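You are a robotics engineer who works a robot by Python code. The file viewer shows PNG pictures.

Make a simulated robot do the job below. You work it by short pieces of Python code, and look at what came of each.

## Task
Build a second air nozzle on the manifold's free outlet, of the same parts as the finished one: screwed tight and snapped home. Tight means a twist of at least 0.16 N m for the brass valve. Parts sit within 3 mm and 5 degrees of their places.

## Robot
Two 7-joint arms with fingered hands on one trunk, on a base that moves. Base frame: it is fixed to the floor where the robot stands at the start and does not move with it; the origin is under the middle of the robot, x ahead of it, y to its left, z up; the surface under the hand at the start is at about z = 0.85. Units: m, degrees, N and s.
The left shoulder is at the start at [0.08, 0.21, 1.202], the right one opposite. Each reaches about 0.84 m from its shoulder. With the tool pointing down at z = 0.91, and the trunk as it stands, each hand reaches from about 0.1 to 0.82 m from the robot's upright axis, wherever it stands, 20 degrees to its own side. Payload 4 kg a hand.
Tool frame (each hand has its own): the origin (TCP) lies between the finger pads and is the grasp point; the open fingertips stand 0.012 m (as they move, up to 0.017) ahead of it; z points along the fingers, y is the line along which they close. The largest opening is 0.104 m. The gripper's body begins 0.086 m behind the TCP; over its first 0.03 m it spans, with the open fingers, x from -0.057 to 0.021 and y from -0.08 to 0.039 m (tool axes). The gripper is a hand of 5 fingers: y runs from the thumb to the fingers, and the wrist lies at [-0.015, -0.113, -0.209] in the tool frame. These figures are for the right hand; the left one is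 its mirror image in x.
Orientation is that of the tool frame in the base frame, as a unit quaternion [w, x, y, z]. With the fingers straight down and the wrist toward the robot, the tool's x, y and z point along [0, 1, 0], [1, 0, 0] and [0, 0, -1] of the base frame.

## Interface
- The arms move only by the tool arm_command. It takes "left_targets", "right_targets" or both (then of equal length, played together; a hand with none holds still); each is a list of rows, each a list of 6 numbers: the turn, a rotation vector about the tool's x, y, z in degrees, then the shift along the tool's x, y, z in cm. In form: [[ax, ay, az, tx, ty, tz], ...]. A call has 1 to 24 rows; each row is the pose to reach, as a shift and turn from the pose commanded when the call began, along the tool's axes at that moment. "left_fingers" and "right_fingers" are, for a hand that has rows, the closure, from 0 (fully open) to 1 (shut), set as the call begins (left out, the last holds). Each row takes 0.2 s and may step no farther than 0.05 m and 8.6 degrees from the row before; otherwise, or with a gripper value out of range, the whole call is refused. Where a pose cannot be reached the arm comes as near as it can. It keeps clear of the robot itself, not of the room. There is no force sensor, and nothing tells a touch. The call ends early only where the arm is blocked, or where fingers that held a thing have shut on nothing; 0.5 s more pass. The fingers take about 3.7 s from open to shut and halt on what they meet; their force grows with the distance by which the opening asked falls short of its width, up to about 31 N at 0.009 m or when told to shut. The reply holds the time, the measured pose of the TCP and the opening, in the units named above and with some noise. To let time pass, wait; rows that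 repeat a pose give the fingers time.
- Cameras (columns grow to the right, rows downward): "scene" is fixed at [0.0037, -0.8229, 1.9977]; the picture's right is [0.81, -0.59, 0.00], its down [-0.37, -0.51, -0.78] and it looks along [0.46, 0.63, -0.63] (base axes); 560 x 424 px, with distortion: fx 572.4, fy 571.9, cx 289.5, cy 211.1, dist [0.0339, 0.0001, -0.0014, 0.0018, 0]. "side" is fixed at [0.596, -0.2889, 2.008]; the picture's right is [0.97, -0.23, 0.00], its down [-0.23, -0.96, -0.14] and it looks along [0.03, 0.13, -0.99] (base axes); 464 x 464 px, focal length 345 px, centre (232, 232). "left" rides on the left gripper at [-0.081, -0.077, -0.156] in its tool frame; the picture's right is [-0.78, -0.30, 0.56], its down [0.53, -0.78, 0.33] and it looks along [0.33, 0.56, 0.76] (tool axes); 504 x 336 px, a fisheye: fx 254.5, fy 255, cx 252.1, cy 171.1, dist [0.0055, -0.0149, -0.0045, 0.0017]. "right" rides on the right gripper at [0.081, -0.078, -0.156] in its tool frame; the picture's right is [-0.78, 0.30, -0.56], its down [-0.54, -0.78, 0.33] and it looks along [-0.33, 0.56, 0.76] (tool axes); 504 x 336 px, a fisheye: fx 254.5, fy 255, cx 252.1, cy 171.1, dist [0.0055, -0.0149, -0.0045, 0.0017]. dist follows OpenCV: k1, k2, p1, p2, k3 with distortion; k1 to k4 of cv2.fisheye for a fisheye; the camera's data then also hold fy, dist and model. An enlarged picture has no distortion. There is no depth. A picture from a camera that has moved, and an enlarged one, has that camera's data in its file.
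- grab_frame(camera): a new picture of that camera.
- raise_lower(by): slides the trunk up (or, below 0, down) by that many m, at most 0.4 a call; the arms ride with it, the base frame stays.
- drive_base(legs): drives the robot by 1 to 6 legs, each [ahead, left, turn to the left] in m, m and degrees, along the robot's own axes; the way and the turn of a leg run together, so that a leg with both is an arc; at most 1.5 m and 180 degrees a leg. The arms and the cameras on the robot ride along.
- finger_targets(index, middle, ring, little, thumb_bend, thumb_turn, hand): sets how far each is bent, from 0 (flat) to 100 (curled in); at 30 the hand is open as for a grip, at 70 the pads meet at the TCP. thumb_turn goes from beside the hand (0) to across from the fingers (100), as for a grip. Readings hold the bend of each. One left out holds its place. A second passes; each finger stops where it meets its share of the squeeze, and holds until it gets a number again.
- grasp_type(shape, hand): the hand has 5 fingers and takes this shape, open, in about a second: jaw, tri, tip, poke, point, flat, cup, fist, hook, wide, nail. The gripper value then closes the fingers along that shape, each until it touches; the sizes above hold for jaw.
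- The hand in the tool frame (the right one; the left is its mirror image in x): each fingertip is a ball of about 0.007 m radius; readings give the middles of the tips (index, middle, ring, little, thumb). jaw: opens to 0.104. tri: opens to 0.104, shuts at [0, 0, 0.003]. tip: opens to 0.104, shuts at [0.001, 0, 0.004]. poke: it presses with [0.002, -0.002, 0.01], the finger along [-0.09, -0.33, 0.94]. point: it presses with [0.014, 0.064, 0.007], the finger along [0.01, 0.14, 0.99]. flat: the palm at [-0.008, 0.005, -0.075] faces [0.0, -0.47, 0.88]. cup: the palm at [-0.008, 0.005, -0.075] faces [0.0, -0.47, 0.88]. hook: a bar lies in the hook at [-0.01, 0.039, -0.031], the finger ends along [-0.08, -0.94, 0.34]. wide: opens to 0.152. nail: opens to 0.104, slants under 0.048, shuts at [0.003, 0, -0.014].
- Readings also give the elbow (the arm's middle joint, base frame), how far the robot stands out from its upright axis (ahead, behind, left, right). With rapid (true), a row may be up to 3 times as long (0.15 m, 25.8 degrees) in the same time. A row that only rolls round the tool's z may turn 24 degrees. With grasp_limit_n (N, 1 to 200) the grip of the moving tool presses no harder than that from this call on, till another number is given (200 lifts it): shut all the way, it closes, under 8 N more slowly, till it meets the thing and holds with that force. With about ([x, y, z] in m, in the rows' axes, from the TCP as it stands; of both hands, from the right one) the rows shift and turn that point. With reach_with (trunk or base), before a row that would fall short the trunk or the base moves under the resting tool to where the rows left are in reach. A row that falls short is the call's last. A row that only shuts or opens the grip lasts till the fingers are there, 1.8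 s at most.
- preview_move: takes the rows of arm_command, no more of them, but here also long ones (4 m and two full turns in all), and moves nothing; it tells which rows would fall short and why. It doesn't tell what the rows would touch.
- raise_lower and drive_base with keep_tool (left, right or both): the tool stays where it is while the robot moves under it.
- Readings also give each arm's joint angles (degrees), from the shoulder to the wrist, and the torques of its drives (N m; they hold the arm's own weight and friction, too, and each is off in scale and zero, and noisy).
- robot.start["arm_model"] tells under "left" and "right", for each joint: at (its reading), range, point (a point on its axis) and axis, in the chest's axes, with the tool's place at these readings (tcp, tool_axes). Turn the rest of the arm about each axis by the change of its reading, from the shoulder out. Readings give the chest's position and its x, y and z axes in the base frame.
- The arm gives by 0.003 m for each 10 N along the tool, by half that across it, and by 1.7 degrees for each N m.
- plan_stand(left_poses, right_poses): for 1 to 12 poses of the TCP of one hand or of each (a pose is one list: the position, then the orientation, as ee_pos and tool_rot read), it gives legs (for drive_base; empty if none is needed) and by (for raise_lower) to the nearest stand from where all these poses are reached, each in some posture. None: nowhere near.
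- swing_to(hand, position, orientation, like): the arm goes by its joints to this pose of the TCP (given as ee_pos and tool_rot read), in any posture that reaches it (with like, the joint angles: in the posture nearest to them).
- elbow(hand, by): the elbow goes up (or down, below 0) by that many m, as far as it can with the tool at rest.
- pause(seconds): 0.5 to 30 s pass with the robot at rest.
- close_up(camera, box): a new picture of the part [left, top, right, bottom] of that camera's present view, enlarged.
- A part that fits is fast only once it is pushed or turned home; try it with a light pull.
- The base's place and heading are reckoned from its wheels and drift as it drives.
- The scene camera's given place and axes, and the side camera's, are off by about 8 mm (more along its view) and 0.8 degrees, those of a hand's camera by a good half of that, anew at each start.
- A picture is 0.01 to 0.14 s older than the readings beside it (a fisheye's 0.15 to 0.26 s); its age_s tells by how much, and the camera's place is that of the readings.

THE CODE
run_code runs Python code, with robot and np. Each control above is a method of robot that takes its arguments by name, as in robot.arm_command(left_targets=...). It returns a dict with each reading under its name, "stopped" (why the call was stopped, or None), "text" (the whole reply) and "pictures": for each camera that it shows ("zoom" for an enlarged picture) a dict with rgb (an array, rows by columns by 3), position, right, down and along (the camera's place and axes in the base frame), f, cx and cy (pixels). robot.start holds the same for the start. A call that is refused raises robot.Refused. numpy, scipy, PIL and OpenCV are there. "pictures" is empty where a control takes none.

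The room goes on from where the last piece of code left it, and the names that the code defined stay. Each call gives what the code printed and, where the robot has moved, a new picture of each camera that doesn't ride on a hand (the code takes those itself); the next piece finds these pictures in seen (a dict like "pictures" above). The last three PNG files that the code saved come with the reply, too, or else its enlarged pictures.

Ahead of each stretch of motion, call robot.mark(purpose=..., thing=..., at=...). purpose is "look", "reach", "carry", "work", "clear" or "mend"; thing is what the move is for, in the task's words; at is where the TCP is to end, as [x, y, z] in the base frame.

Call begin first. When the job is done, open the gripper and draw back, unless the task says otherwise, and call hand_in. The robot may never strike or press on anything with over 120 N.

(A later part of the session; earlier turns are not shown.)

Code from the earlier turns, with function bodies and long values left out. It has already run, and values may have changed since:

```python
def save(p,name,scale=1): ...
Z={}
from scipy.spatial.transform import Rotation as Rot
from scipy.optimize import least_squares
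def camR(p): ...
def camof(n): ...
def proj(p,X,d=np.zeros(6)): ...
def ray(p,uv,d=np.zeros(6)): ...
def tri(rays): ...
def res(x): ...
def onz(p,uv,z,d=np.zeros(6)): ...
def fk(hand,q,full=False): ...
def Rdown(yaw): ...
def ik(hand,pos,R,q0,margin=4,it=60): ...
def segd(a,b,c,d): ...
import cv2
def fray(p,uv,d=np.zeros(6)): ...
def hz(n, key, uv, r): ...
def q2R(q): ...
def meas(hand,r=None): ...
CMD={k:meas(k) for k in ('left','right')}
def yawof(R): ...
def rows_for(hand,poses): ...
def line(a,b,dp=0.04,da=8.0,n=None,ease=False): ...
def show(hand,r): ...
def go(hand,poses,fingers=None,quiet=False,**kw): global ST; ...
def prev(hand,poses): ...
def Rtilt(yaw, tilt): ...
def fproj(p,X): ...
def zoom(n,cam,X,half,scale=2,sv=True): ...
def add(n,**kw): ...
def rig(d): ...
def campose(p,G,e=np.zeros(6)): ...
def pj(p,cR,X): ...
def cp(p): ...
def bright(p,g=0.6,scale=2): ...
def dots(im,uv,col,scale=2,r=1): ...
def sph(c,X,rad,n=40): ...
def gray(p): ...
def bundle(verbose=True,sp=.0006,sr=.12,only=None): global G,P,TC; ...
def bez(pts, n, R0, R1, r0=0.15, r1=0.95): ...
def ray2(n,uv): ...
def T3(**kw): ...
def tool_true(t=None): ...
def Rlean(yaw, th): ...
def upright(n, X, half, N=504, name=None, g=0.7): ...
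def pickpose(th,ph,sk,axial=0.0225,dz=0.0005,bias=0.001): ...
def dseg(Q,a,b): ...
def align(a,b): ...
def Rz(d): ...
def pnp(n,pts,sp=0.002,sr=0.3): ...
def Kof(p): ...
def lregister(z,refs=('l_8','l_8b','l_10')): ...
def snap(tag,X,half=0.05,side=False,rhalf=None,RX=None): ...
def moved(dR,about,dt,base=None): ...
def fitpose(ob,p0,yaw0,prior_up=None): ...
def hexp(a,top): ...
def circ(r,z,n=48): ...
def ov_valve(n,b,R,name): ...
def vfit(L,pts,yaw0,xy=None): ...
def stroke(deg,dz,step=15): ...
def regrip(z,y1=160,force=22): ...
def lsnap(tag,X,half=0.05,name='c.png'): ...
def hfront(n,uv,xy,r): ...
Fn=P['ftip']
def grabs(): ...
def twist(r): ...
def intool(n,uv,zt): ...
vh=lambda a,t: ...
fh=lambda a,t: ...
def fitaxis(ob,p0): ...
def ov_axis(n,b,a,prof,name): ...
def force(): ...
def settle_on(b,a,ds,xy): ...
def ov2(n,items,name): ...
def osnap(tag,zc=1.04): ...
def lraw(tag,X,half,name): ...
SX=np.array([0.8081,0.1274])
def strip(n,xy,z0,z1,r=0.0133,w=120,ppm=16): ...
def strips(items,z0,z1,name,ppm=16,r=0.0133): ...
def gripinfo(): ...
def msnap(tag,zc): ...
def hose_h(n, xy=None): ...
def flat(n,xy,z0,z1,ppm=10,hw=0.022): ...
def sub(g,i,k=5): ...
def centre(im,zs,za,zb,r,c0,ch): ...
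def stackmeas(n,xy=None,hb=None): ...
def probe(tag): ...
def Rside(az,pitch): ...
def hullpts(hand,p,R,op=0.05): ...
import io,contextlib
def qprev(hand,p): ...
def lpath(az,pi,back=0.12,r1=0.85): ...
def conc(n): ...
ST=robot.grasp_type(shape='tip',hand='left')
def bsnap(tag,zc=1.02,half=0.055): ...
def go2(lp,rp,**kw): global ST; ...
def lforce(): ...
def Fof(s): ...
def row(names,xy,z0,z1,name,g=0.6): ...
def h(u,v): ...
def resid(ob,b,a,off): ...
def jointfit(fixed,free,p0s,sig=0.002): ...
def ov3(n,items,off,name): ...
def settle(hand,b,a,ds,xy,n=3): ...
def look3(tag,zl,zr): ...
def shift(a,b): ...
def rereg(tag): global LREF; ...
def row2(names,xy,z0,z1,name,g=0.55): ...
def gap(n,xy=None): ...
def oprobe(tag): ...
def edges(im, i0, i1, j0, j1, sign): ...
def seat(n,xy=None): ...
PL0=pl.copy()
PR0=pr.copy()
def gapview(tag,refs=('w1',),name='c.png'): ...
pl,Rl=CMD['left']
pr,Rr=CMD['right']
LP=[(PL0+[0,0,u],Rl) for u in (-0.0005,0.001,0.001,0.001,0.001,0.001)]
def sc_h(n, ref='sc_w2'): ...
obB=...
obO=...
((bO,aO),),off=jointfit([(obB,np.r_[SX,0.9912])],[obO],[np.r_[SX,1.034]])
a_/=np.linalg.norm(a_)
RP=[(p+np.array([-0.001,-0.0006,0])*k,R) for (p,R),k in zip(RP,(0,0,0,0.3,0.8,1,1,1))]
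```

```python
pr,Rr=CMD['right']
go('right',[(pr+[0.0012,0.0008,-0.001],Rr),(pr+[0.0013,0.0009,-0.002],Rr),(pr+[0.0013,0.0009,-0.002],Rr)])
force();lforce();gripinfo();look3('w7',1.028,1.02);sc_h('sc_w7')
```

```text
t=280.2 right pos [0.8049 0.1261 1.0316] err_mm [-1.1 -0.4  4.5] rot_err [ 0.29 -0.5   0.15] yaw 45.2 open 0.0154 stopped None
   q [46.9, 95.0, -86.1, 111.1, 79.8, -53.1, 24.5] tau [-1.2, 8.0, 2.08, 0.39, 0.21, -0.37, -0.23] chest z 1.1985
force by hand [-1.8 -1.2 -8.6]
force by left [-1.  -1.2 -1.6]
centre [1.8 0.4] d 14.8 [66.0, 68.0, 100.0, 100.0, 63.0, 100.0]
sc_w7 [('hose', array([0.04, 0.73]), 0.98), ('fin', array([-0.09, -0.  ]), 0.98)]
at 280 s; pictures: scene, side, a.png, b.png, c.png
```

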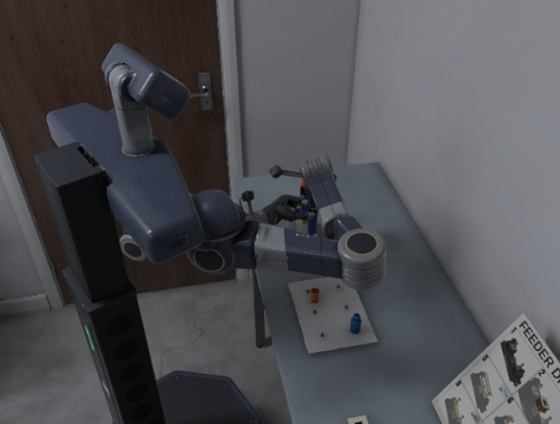

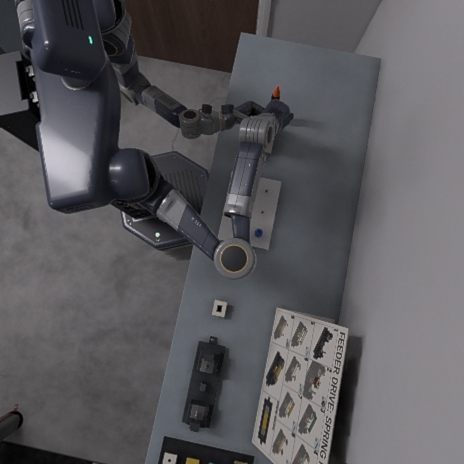

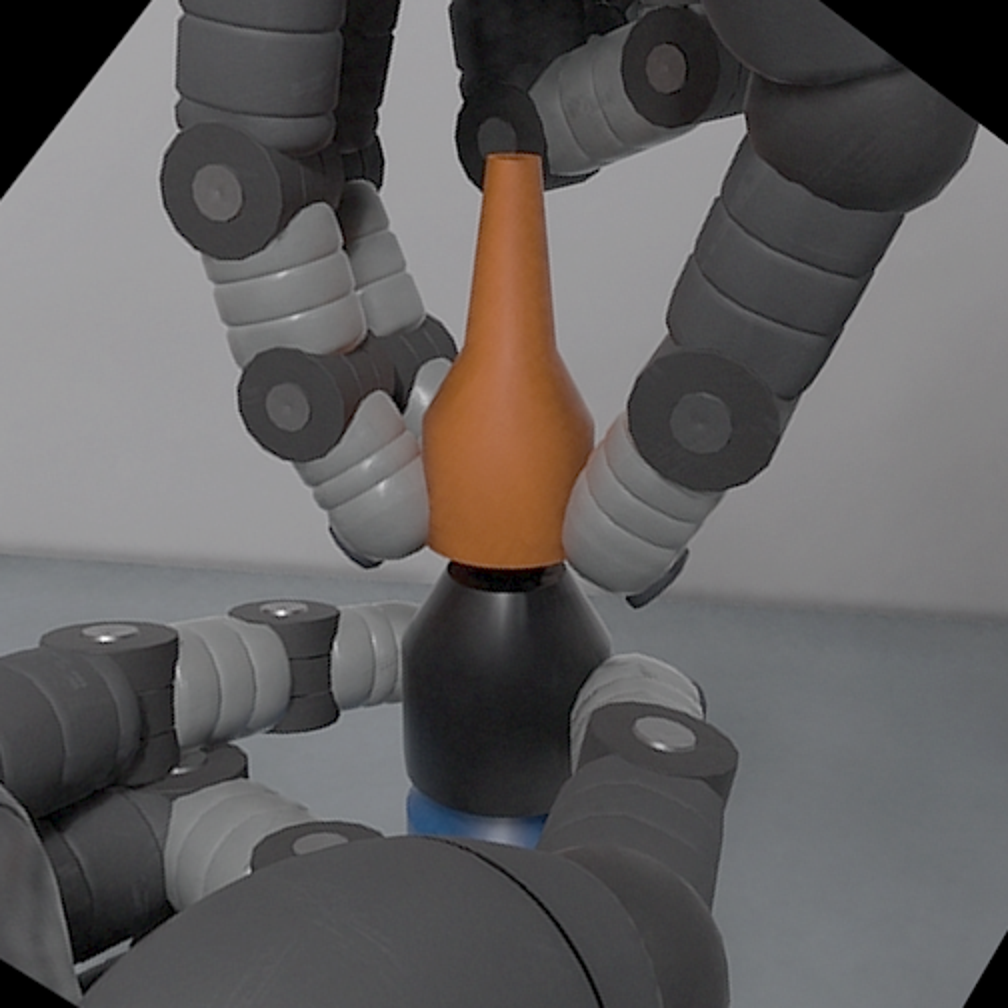

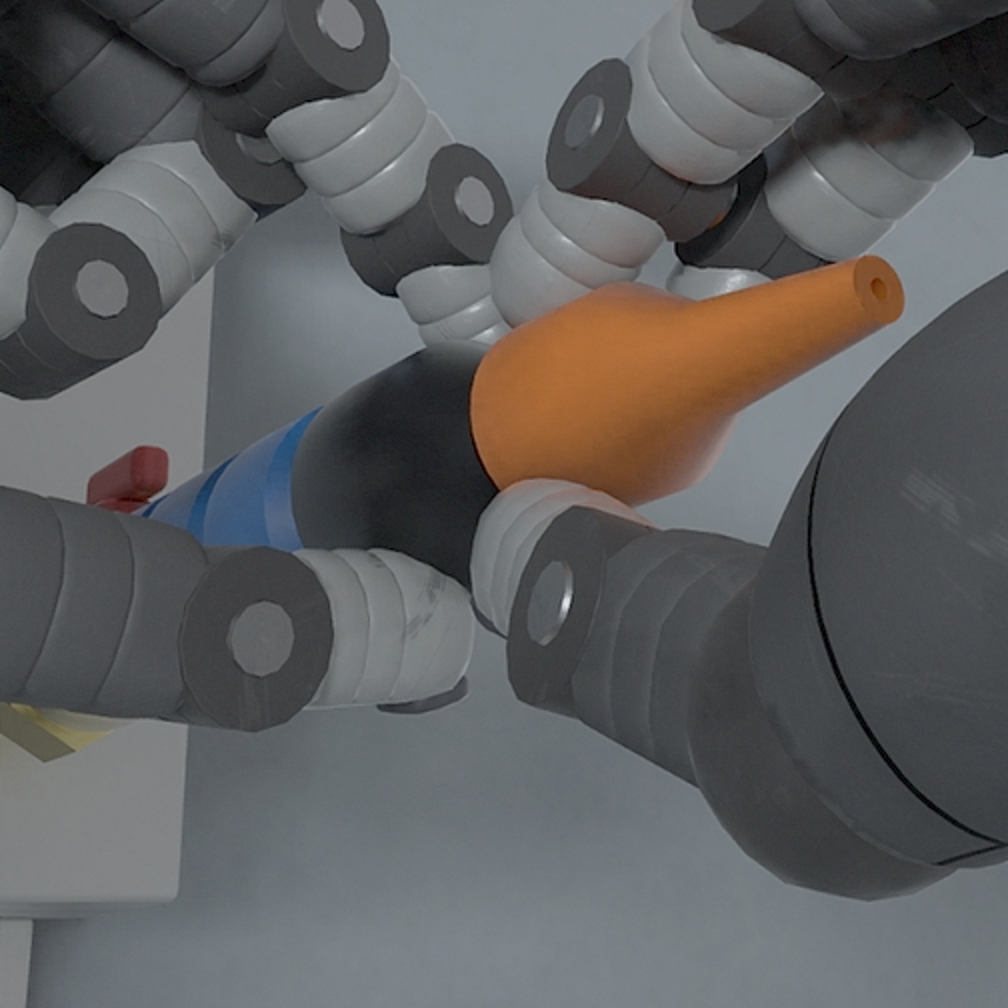

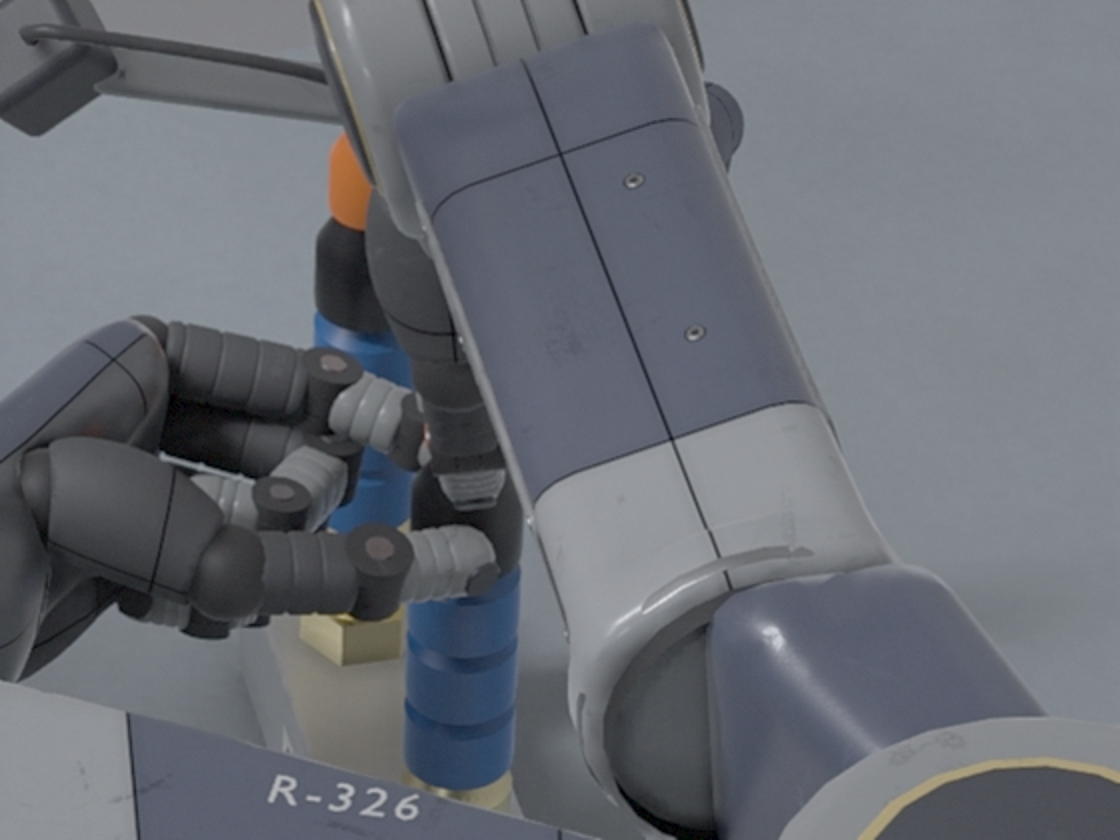

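```python
pr,Rr=CMD['right'];print(pr)
PK=(np.array([0.8080,0.1280,1.096]),Rdown(45));rv=Rot.from_matrix(PK[1]@Rr.T).as_rotvec()
robot.mark(purpose='reach',thing='top of the orange tip',at=[0.808,0.128,1.082])
go('right',[(pr+[0.0003,0.0003,0.002],Rr),(pr+[0.0005,0.0005,0.0038],Rr),(pr+[0.0005,0.0005,0.0042],Rr)],fingers=0.66)
look3('w8',1.028,1.02);print(ST['right_fingertips']);force()
p1=CMD['right'][0]
RP=[(p1+(PK[0]-p1)*k,Rot.from_rotvec(rv*k).as_matrix()@Rr) for k in (0.06,0.2,0.42,0.68,0.9,1)]
if ST['right_opening']>0.03:
    go('right',RP)
    ST=robot.grasp_type(shape='poke',hand='right');print(ST['text'])
    force();lforce();look3('w9',1.045,1.045);sc_h('sc_w9')
```

```text
[0.806  0.1265 1.0271]
t=281.3 right pos [0.806  0.1267 1.0302] err_mm [-0.5 -0.3 -1.1] rot_err [ 0.06 -0.15  0.15] yaw 45.2 open 0.0358 stopped None
   q [46.6, 95.1, -86.0, 111.2, 79.8, -53.6, 24.8] tau [-0.89, 9.63, 5.92, -0.2, -0.3, 0.96, -0.08] chest z 1.1986
[[0.0086, 0.024, 0.0031], [-0.0096, 0.0256, 0.0033], [-0.0246, -0.0059, -0.0617], [-0.0368, -0.0074, -0.0672], [-0.0002, -0.025, 0.0023]]
force by hand [-1.  -1.1  1.7]
t=282.9 right pos [0.809  0.1275 1.0962] err_mm [ 1.  -0.5  0.2] rot_err [-0.13 -0.32  0.18] yaw 45.2 open 0.0333 stopped None
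   q [42.8, 100.5, -75.0, 104.6, 91.1, -66.6, 21.0] tau [-1.09, 9.69, 5.47, -1.07, -0.34, 1.01, -0.07] chest z 1.2015
t: 284.5
left_ee_pos: [0.8059, 0.1321, 1.0043]
left_tool_rot: [0.626, 0.267, 0.693, -0.239]
left_opening: 0.0203
left_shape: tip
left_bend: [63.0, 100.0, 100.0, 100.0, 59.0, 100.0]
left_fingertips: [[-0.0003, 0.015, 0.0035], [0.0072, -0.0017, -0.0587], [0.0246, -0.0035, -0.0659], [0.0365, -0.0051, -0.07], [-0.0014, -0.0202, 0.0014]]
left_joint angles: [-20.6, -0.6, -33.7, 107.8, 109.3, 53.2, -29.2]
left_joint torques: [-1.73, 2.35, 0.02, 5.51, -0.42, -0.27, -0.26]
left_elbow: [0.408, 0.4162, 0.9003]
right_ee_pos: [0.809, 0.1276, 1.0961]
right_tool_rot: [0.003, 0.381, 0.924, 0.001]
right_opening: 0.0001
right_shape: poke
right_bend: [70.0, 90.0, 91.0, 92.0, 100.0, 93.0]
right_fingertips: [[0.0032, 0.0027, 0.0041], [-0.0088, -0.0044, -0.0426], [-0.0247, -0.0071, -0.0483], [-0.0376, -0.0087, -0.0548], [0.0103, 0.0012, -0.0372]]
right_joint angles: [42.9, 100.5, -75.1, 104.7, 91.1, -66.5, 21.0]
right_joint torques: [-0.62, 9.45, 5.55, -1.03, -0.31, 0.87, -0.13]
right_elbow: [0.6263, -0.233, 1.2531]
trunk travel left (down, up): [-0.577, 0.263]
robot x, y, heading: [0.3426, 0.1878, 0.1]
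stands out: [0.526, 0.27, 0.298, 0.49]
chest position: [0.3452, 0.1868, 1.2015]
chest axes: [[1.0, 0.0024, -0.002], [-0.0024, 1.0, 0.0005], [0.002, -0.0005, 1.0]]
force by hand [-0.3 -1.3  0.9]
force by left [-1.3 -0.9 -2.6]
sc_w9 [('hose', array([0.92, 2.65]), 0.73), ('fin', array([-0.01, -0.04]), 1.0)]
at 285 s; pictures: scene, side, a.png, b.png, c.png
```

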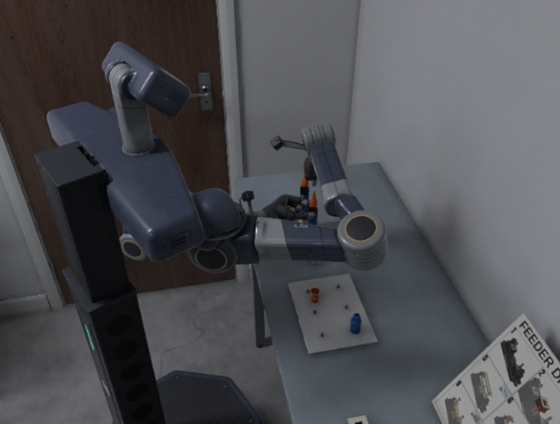

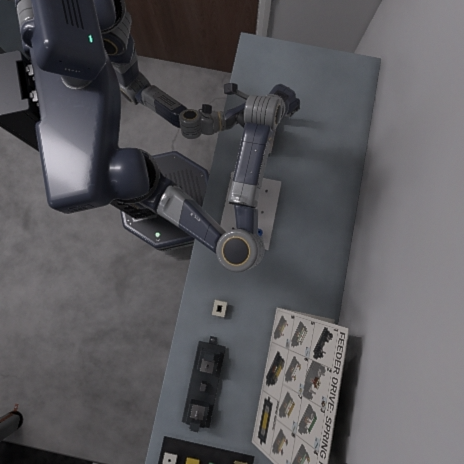

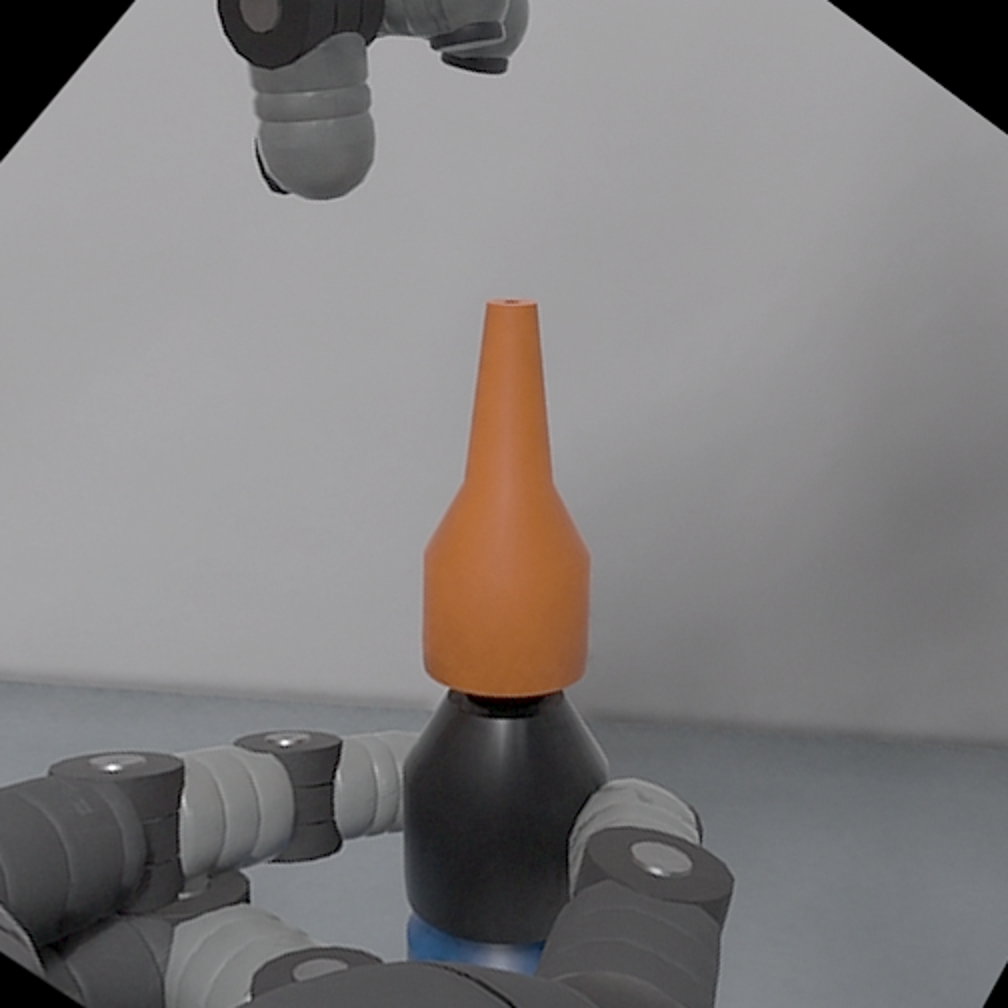

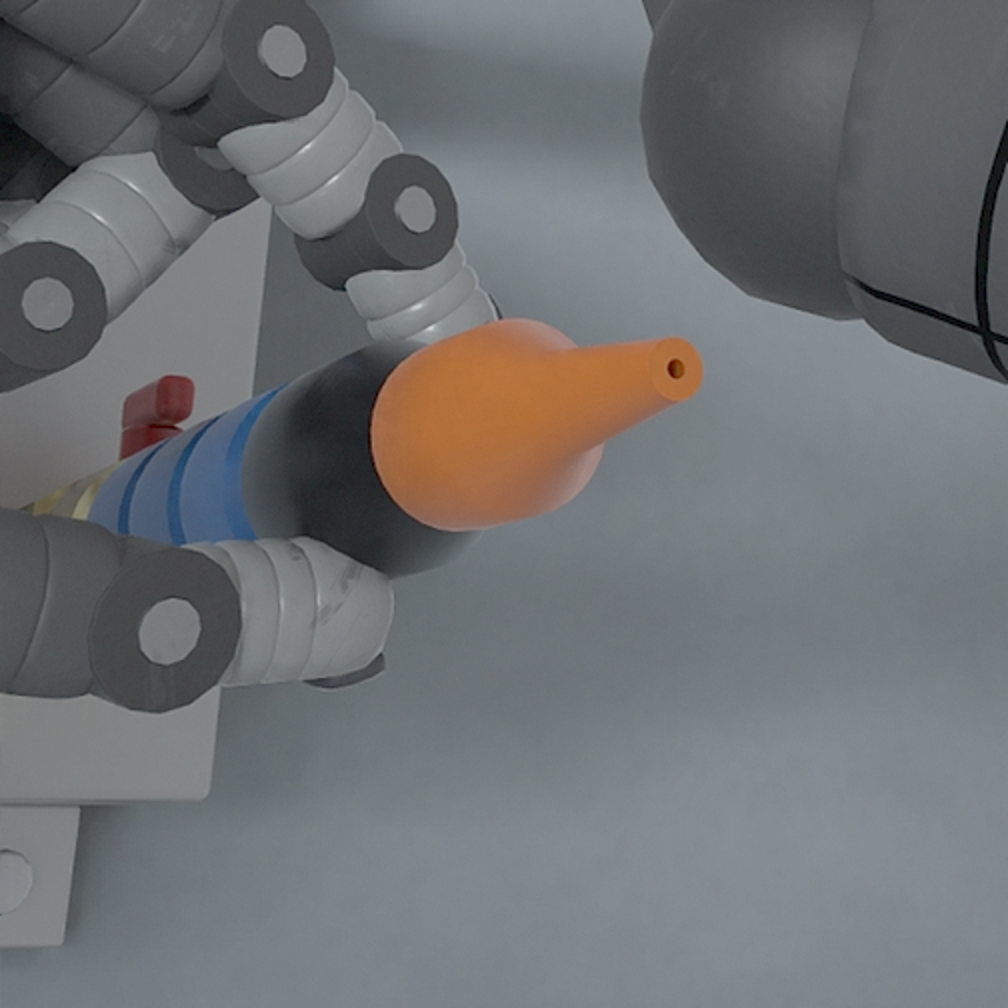

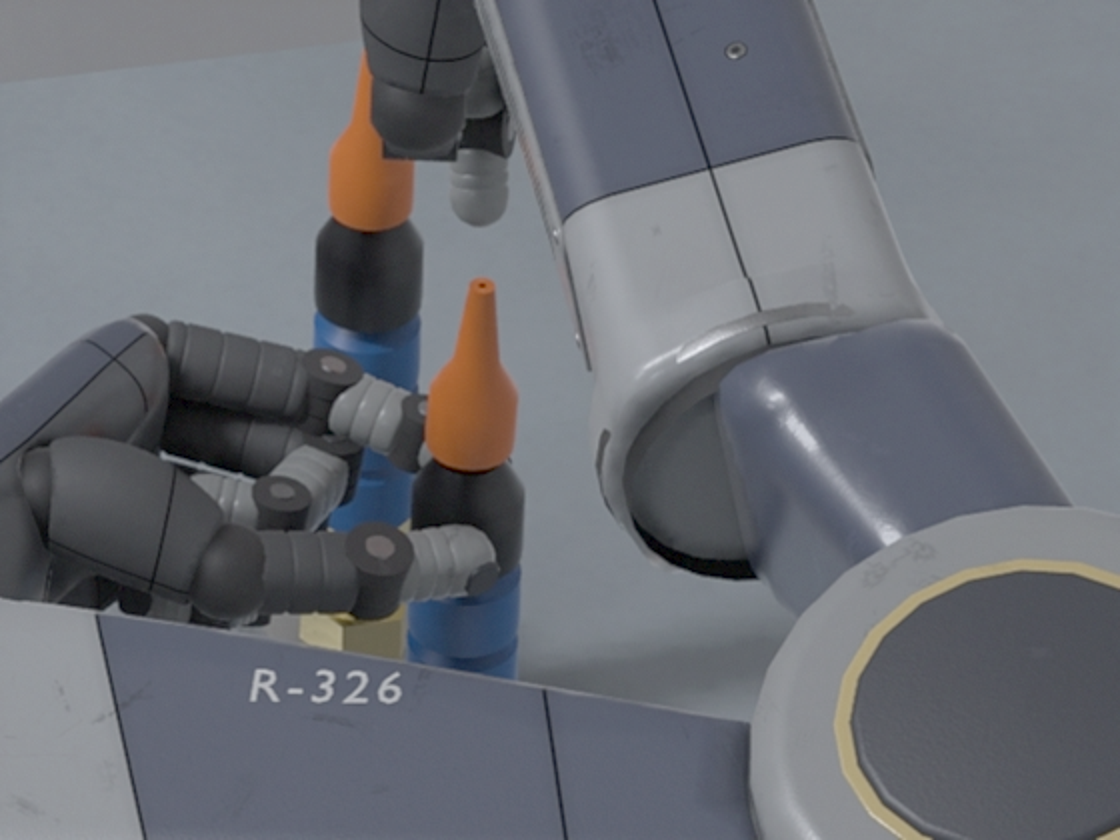

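```python
obB=[('l_w9u','sil',0.0133,[(403.5,795),(405,840),(406,880)]),('l_w9u','c',(0.0133,0.0),[(428,922),(480,941),(530,943)]),('l_w9u','c',(0.0075,0.0287),[(505,718)]),
     ('r_w9','c',(0.0133,0.019),[(390,341),(430,568)]),('r_w9','c',(0.0133,0.0),[(241,478),(255,422),(255,535)]),
     ('sc_w9','sil',0.0133,[(413,510),(524,510),(522,555)])]
obO=[('l_w9u','pt',0.0465,[(512,302)]),('l_w9u','c',(0.0105,0.0),[(440,687),(505,696),(570,687)]),('l_w9u','sil',0.0105,[(423,565),(422.5,660),(591,570),(587,660)]),
     ('r_w9','pt',0.0465,[(677,369)]),('r_w9','c',(0.0105,0.0),[(370,435),(384,382),(390,497)]),('r_w9','c',(0.0105,0.0155),[(515,318),(590,482)]),
     ('sc_w9','sil',0.0105,[(428,400),(517,400),(426,440),(515,440)]),('sc_w9','pt',0.0465,[(482.5,286)])]
((bO,aO),),off=jointfit([(obB,np.r_[SX,0.9915])],[obO],[np.r_[SX,1.024]])
TOP=bO+aO*0.0465;print(TOP,(TOP[:2]-SX)*1000)
pr,Rr=CMD['right'];p1=np.array([0.8066,0.125,1.0876])+np.r_[TOP[:2]-SX,0]
go('right',[(pr+(p1-pr)*k,Rr) for k in (0.4,0.85,1,1)])
force();print(ST['right_fingertips'],ST['right_bend']);look3('x1',1.055,1.055)
```

```text
base [0.8079 0.1275 1.0239] off [-0.21  0.09] tilt [ 0.93 -1.37]
{'l_w9u': array([-1.3,  0.5,  1. ]), 'r_w9': array([-0.4, -2.9,  0.7]), 'sc_w9': array([ 0.6, -0.8,  1. ])} rms 0.64
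[0.8087 0.1264 1.0704] [ 0.5516 -1.0216]
t=285.7 right pos [0.8077 0.1228 1.0859] err_mm [ 0.5 -1.2 -1.7] rot_err [-0.03 -0.36  0.18] yaw 45.2 open 0.0001 stopped None
   q [43.7, 99.2, -76.0, 105.6, 89.9, -65.8, 20.8] tau [-0.9, 8.92, 5.43, -1.06, -0.32, 1.0, -0.13] chest z 1.2015
force by hand [ 0.5 -0.2 -0.5]
[[0.0017, 0.0009, 0.0034], [-0.0089, -0.0037, -0.0472], [-0.0247, -0.0067, -0.0543], [-0.0375, -0.008, -0.0611], [0.0059, -0.0029, -0.0406]] [71.0, 93.0, 95.0, 96.0, 100.0, 100.0]
at 286 s; pictures: scene, side, a.png, b.png, c.png
```

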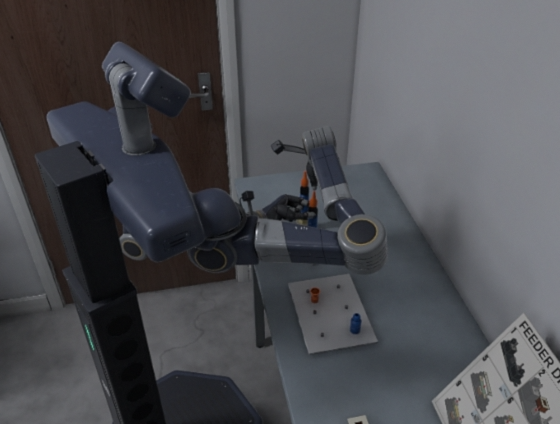

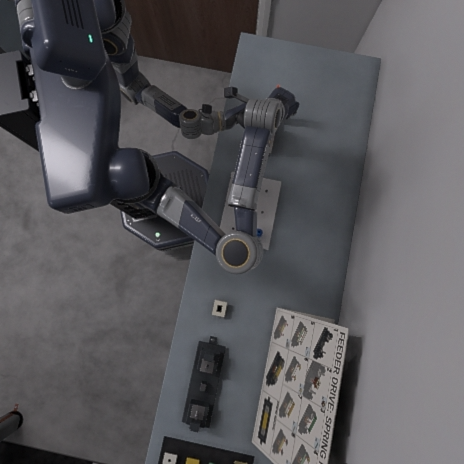

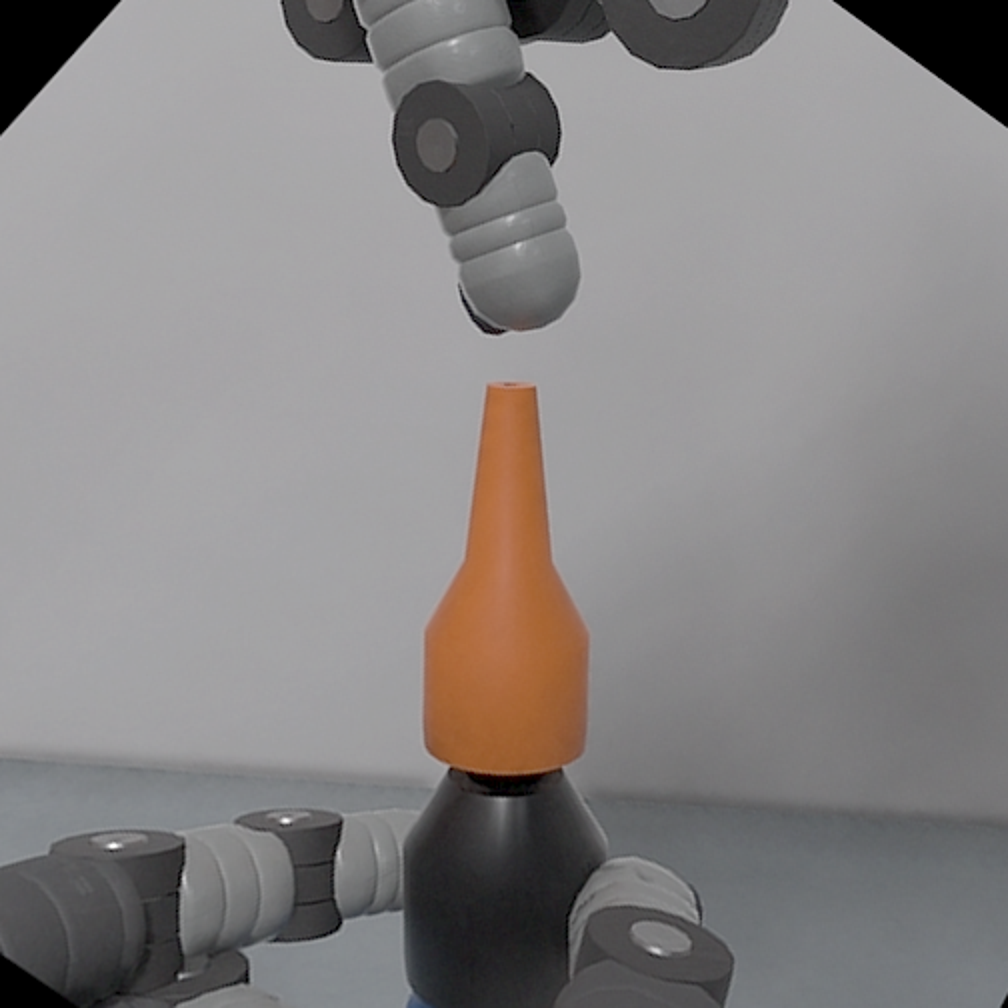

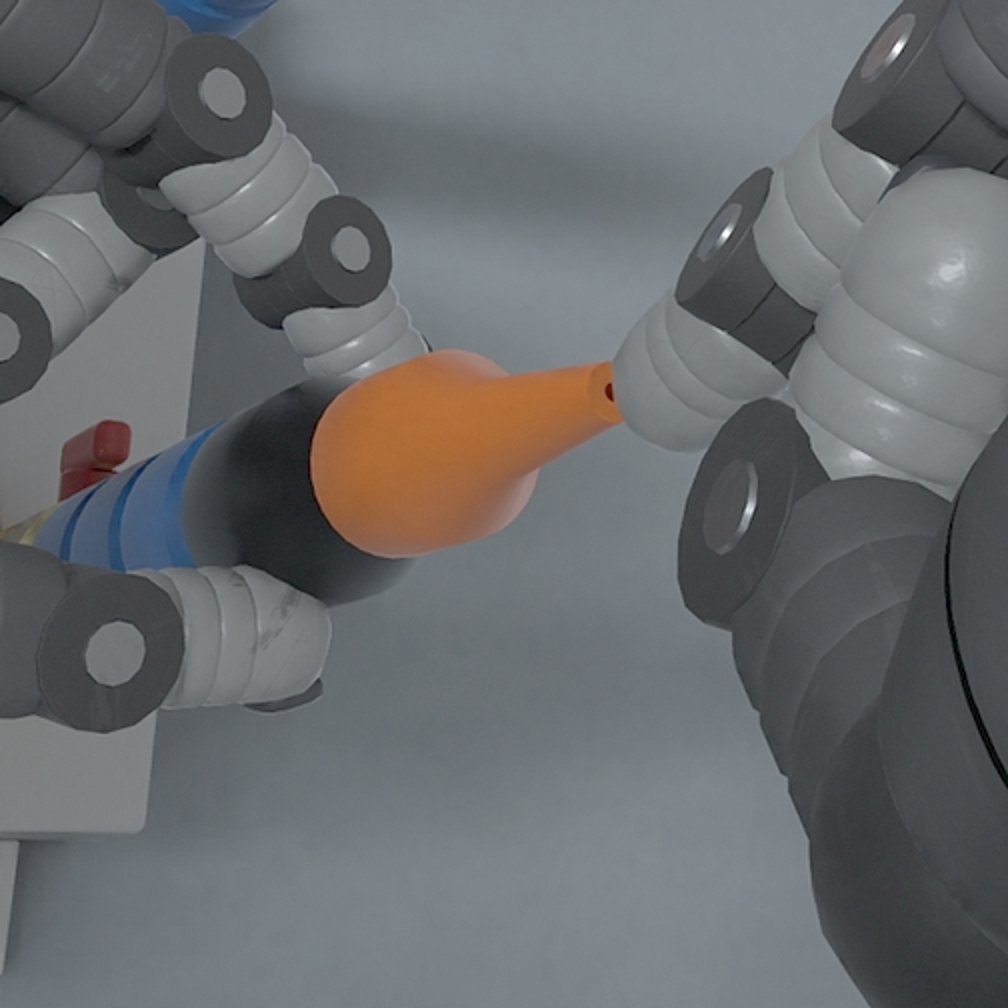

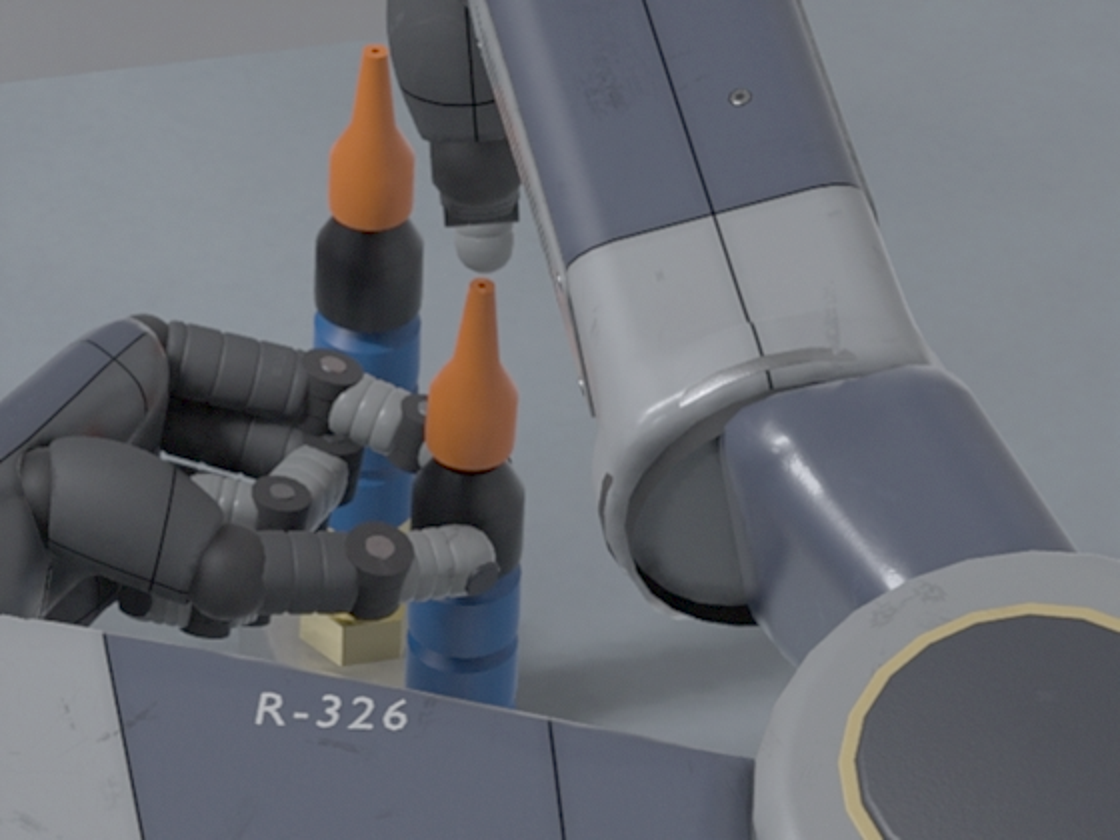

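```python
Xf,e1=T3(l_x1u=(521,270),sc_x1=(485,243));Xt,e2=T3(l_x1u=(512,385),sc_x1=(482.5,286))
print(Xf,e1,Xt,e2,(Xf-Xt)*1000)
Xf2,e1=T3(l_x1u=(521,270),sc_x1=(485,243),r_x1=(684,379));Xt2,e2=T3(l_x1u=(512,385),sc_x1=(482.5,286),r_x1=(613,392));print((Xf2-Xt2)*1000)
D=(Xf-Xt+Xf2-Xt2)/2;gp=D[2]-0.007
pr,Rr=CMD['right'];dxy=np.r_[-D[:2],0];fix=np.r_[SX-TOP[:2],0]*0.6
RP=[(pr+dxy*0.8-[0,0,0.002],Rr),(pr+dxy-[0,0,gp],Rr),(pr+dxy+fix*0.5+[-0.0003,-0.0002,-gp-0.0025],Rr),(pr+dxy+fix+[-0.0005,-0.0003,-gp-0.004],Rr)]
RP+=RP[-1:]
robot.mark(purpose='work',thing='press the orange tip home on the adapter',at=[float(v) for v in RP[-1][0]-[0,0,0.002]])
if np.linalg.norm(D[:2])<0.003 and 0.003<gp<0.009:
    go('right',RP);force();lforce();print(ST['right_fingertips'][0],ST['right_bend']);look3('x2',1.04,1.05);sc_h('sc_x2')
```

```text
[0.8069 0.1255 1.0833] [0.1, 0.1] [0.8077 0.1265 1.0698] [0.1, 0.1] [-0.7424 -1.04   13.5101]
[-0.9528 -1.1052 13.5071]
t=287.0 right pos [0.8078 0.1261 1.079 ] err_mm [0.6 0.7 1.9] rot_err [ 0.19 -0.45  0.08] yaw 45.1 open 0.0001 stopped None
   q [43.4, 98.2, -77.1, 106.0, 88.3, -64.9, 21.3] tau [-0.18, 7.98, 3.64, -0.31, 0.02, 0.13, -0.16] chest z 1.2016
force by hand [-1.5 -1.9 -4.3]
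force by left [-0.9 -1.  -2.6]
[0.0017, -0.0003, 0.0025] [71.0, 93.0, 95.0, 96.0, 100.0, 100.0]
sc_x2 [('hose', array([0.02, 0.76]), 0.98), ('fin', array([-0.01, -0.05]), 1.0)]
at 287 s; pictures: scene, side, a.png, b.png, c.png
```

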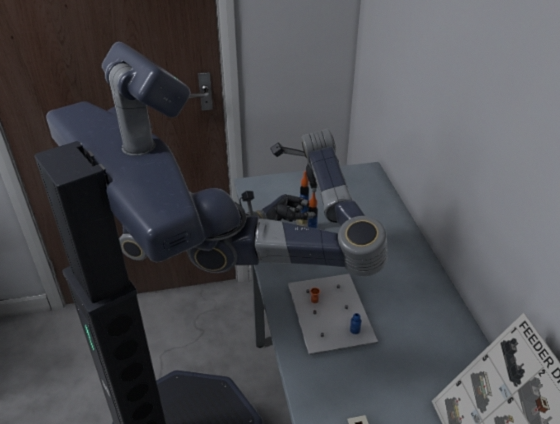

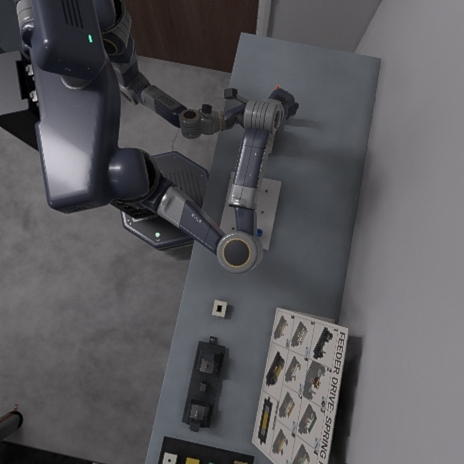

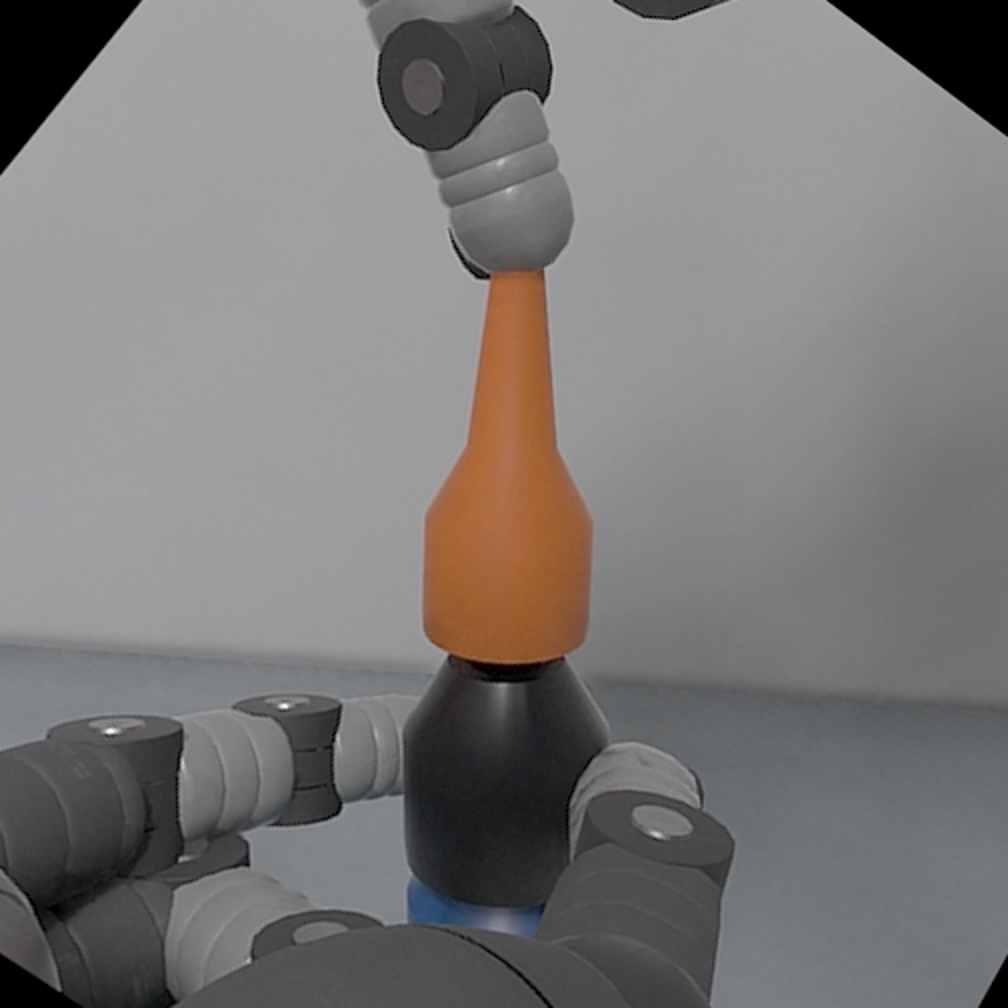

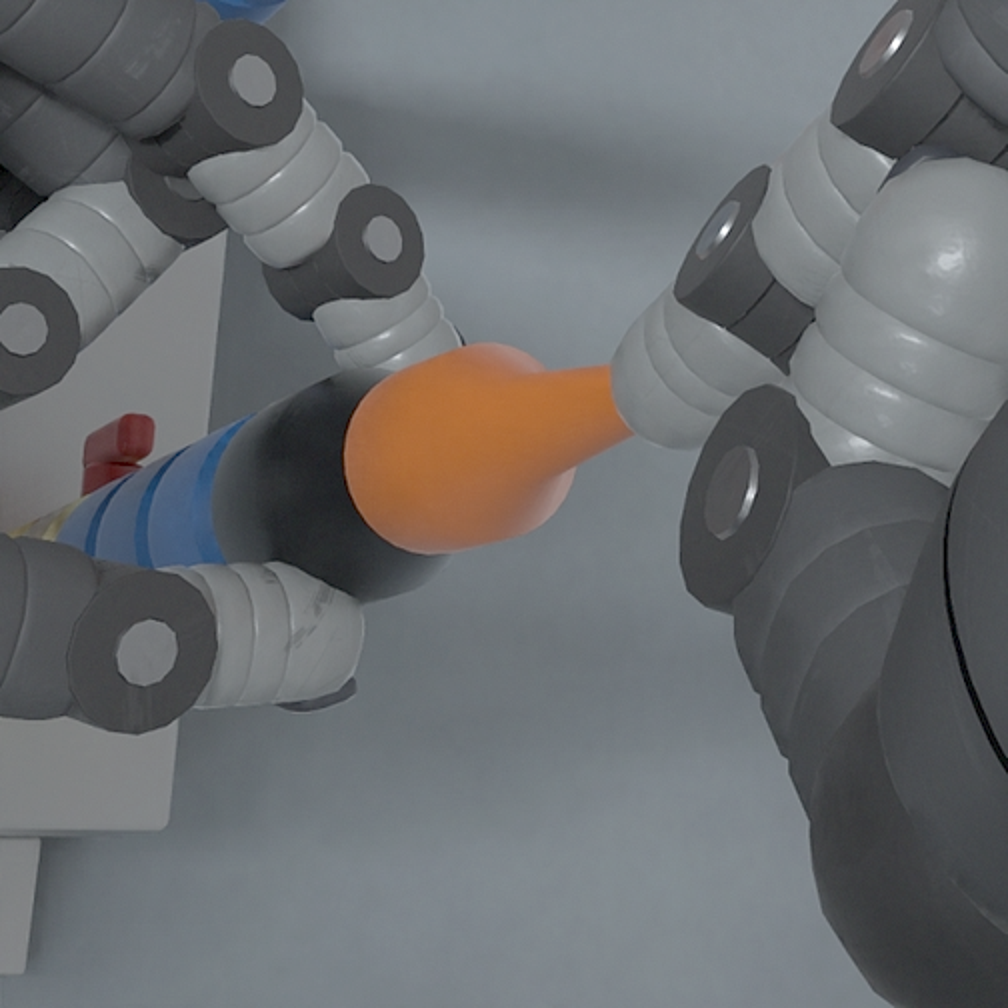

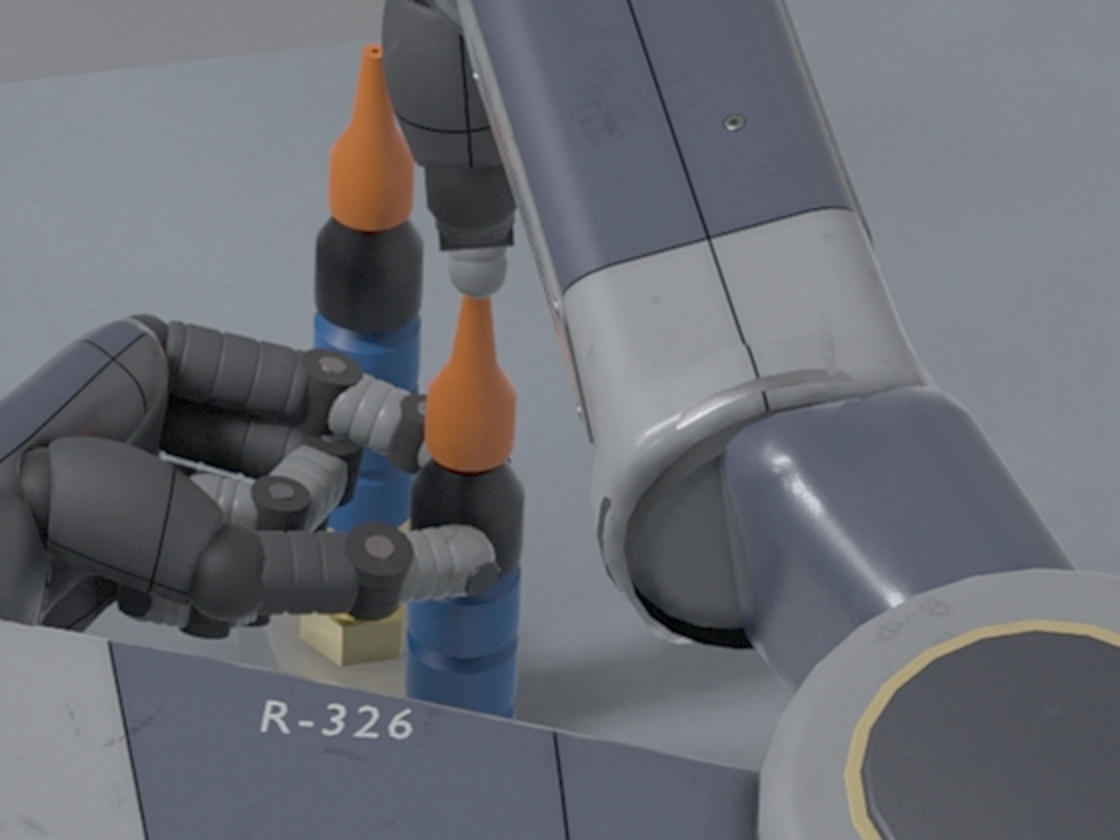

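```python
ZS=np.linspace(0,0.0465,187);RO=np.interp(ZS,[0,0.0155,0.0243,0.0465],[0.01045,0.01045,0.0053,0.003])
def opts(n,b,off,zmax=0.041):
    p=Z[n];I=np.asarray(p['rgb']).astype('float32');I=cv2.resize(I,None,fx=2,fy=2,interpolation=cv2.INTER_CUBIC)
    o=cv2.GaussianBlur(I[...,0]-I[...,2],(0,0),1.0);c,R=cp(p);cR=(c+off,R)
    m0=pj(p,cR,b+[0,0,0.012])*2+.5;v0=o[int(m0[1]),int(m0[0])]
    loc=cv2.dilate(o,np.ones((11,11),np.uint8));m=((o>0.5*loc)&(o>0.22*v0)).astype('uint8')
    nl,lb=cv2.connectedComponents(m);m=(lb==lb[int(m0[1]),int(m0[0])]).astype('uint8')
    ct=max(cv2.findContours(m,cv2.RETR_EXTERNAL,cv2.CHAIN_APPROX_NONE)[0],key=len)[:,0].astype(float)
    t=pj(p,cR,b+[0,0,zmax])*2+.5;d=(t-m0)/np.linalg.norm(t-m0);ct=ct[(ct-t)@d<0][::4]
    uv=(ct+.5)/2-.5;V=np.c_[(uv[:,0]-p['cx'])/p['f'],(uv[:,1]-p['cy'])/p['f'],np.ones(len(uv))]@R.T
    return c+off,V/np.linalg.norm(V,axis=1)[:,None]
def ofit(names,off,zb,b0):
    D=[opts(n,b0,off[n],0.038 if n[0]=='r' else 0.041) for n in names]
    def res(x):
        b=x[:3];a=np.r_[x[3:5],1];a=a/np.linalg.norm(a);out=[]
        for k,(c,V) in enumerate(D):
            va=V@a;t=(ZS[None]+(b-c)@a)/va[:,None];P=c+t[...,None]*V[:,None]-b-ZS[None,:,None]*a
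            rr=np.linalg.norm(P,axis=2);j=(rr-RO).argmin(1);i=np.arange(len(V));u=P[i,j]/rr[i,j][:,None]
            out.append(((rr[i,j]-RO[j])*np.linalg.norm(np.cross(u,V),axis=1)-x[5+k])/0.00015)
        return np.r_[np.concatenate(out),x[5:]/0.00005]
    s=least_squares(res,np.r_[b0,0.003,0.003,np.zeros(len(D))],x_scale=[.001]*3+[.02]*2+[.0001]*len(D),loss='soft_l1');x=s.x
    a=np.r_[x[3:5],1];a/=np.linalg.norm(a);top=x[:3]+a*0.0465
    print('x %.2f mm'%((x[2]-zb-0.0287-0.0011)*1000),'base off',((x[:2]-SX)*1000).round(2),'tilt',np.degrees(a[:2]).round(2),'top off',((top[:2]-SX)*1000).round(2),'rms %.2f'%np.sqrt(np.mean(s.fun**2)));return x[:3],a,top
obB=[('l_x2u','sil',0.0133,[(404,758),(405.5,803),(406.5,843),(609.5,735)]),('l_x2u','c',(0.0133,0.0),[(428,886),(480,905),(530,907)]),('l_x2u','c',(0.0075,0.0287),[(505,682)]),
     ('r_x2','c',(0.0133,0.019),[(365,368),(400,592)]),('r_x2','c',(0.0133,0.0),[(212,508),(226,452),(223,558)]),
     ('sc_x2','sil',0.0133,[(412.5,510),(523.5,510),(522,555)])]
def camoff(obB,zb=0.9915):
    names=sorted({o[0] for o in obB})
    s=least_squares(lambda x:np.r_[resid(obB,np.r_[SX,zb],np.array([0,0,1.]),{n:x[3*j:3*j+3] for j,n in enumerate(names)}),(x-np.concatenate([{'l':[0,0,0],'r':[0,-.002,.001],'s':[.0005,-.0008,.0009]}[n[0]] for n in names]))/0.001],np.zeros(3*len(names)),x_scale=.001,loss='soft_l1')
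    return {n:s.x[3*j:3*j+3] for j,n in enumerate(names)}
off=camoff(obB);print({n:(o*1000).round(1) for n,o in off.items()})
bO,aO,TOP=ofit(['l_x2u','sc_x2'],off,0.9915,np.r_[SX,1.0235]);_=ofit(['l_x2u','sc_x2','r_x2'],off,0.9915,np.r_[SX,1.0235])
LC=cp(Z['l_x2']);OFFL=off['l_x2u'];OFFS=off['sc_x2']
```

```text
{'l_x2u': array([-0.1,  0.4,  0.5]), 'r_x2': array([-0.5, -1.8,  0.9]), 'sc_x2': array([ 0.5, -0.9,  0.9])}
x 2.62 mm base off [-0.33  0.33] tilt [-0.94 -1.67] top off [-1.1  -1.03] rms 0.98
x 2.61 mm base off [-0.15  0.26] tilt [-1.29 -1.58] top off [-1.2  -1.02] rms 0.97
at 287 s; pictures: none, as the robot has not moved
```

```python
obW1=[('l_w1u','sil',0.0133,[(386.5,640),(388,690),(390,740),(596,640),(593,740)]),('l_w1u','c',(0.0133,0.0),[(420,779),(490,794),(560,781)]),
     ('r_w1','c',(0.0133,0.019),[(455,319)]),('r_w1','c',(0.0133,0.0),[(292,467),(305,408),(310,535),(360,579)])]
print('reference on the shoulder:');_=ofit(['l_w1u','r_w1'],camoff(obW1,0.9905),0.9905,np.r_[SX,1.019])
def pprobe(tag,x0):
    F=force();lforce();print(ST['right_fingertips'][0],CMD['right'][0])
    with contextlib.redirect_stdout(io.StringIO()):
        z=zoom('l_'+tag,'left',np.r_[SX,1.04],0.068,sv=False);z['pose']=LC;upright('l_'+tag,np.r_[SX,1.04],0.062,name='a.png',g=0.6)
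        z=zoom('sc_'+tag,'scene',np.r_[SX,1.02],0.1,sv=False);bright(z,0.6).save('c.png')
    s,q=shift(Z['l_x2u']['rgb'][330:490,165:315].astype(float),Z['l_'+tag+'u']['rgb'][330:490,165:315].astype(float))
    s=s*10*0.124/504;Rv=cp(Z['l_'+tag+'u'])[1];print('adapter shift in the picture mm',(s*1000).round(2),round(q,3))
    sc_h('sc_'+tag)
    return ofit(['l_'+tag+'u','sc_'+tag],{'l_'+tag+'u':OFFL-Rv[:,:2]@s,'sc_'+tag:OFFS},0.9915,np.r_[SX,1.0213+x0/1000])
pr,Rr=CMD['right']
RP=[(pr+np.array([0.002,0.0014,0])*k-[0,0,d],Rr) for k,d in ((0.5,0.001),(0.85,0.0028),(1,0.004),(1,0.004))]
go('right',RP);bO,aO,TOP=pprobe('x3',2.0)
```

```text
reference on the shoulder:
x -1.07 mm base off [-0.05  0.43] tilt [-3.63 -0.79] top off [-2.99 -0.21] rms 1.70
t=288.3 right pos [0.8105 0.1276 1.0776] err_mm [1.3 0.8 4.5] rot_err [ 0.14 -0.56  0.08] yaw 45.1 open 0.0001 stopped None
   q [43.1, 97.9, -77.3, 105.6, 88.0, -64.6, 21.3] tau [-0.93, 7.58, 1.39, 0.07, 0.03, -0.36, -0.23] chest z 1.2015
force by hand [ -0.5  -0.9 -10.5]
force by left [-1.3 -0.8 -2.8]
[0.0031, -0.0018, 0.0018] [0.8092 0.1268 1.0731]
adapter shift in the picture mm [-0.05 -0.06] 0.996
sc_x3 [('hose', array([0.03, 0.77]), 0.98), ('fin', array([ 0.03, -0.05]), 1.0)]
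x 2.37 mm base off [-0.24  0.31] tilt [-2.05 -1.81] top off [-1.9  -1.16] rms 1.01
at 288 s; pictures: scene, side, a.png, c.png
```

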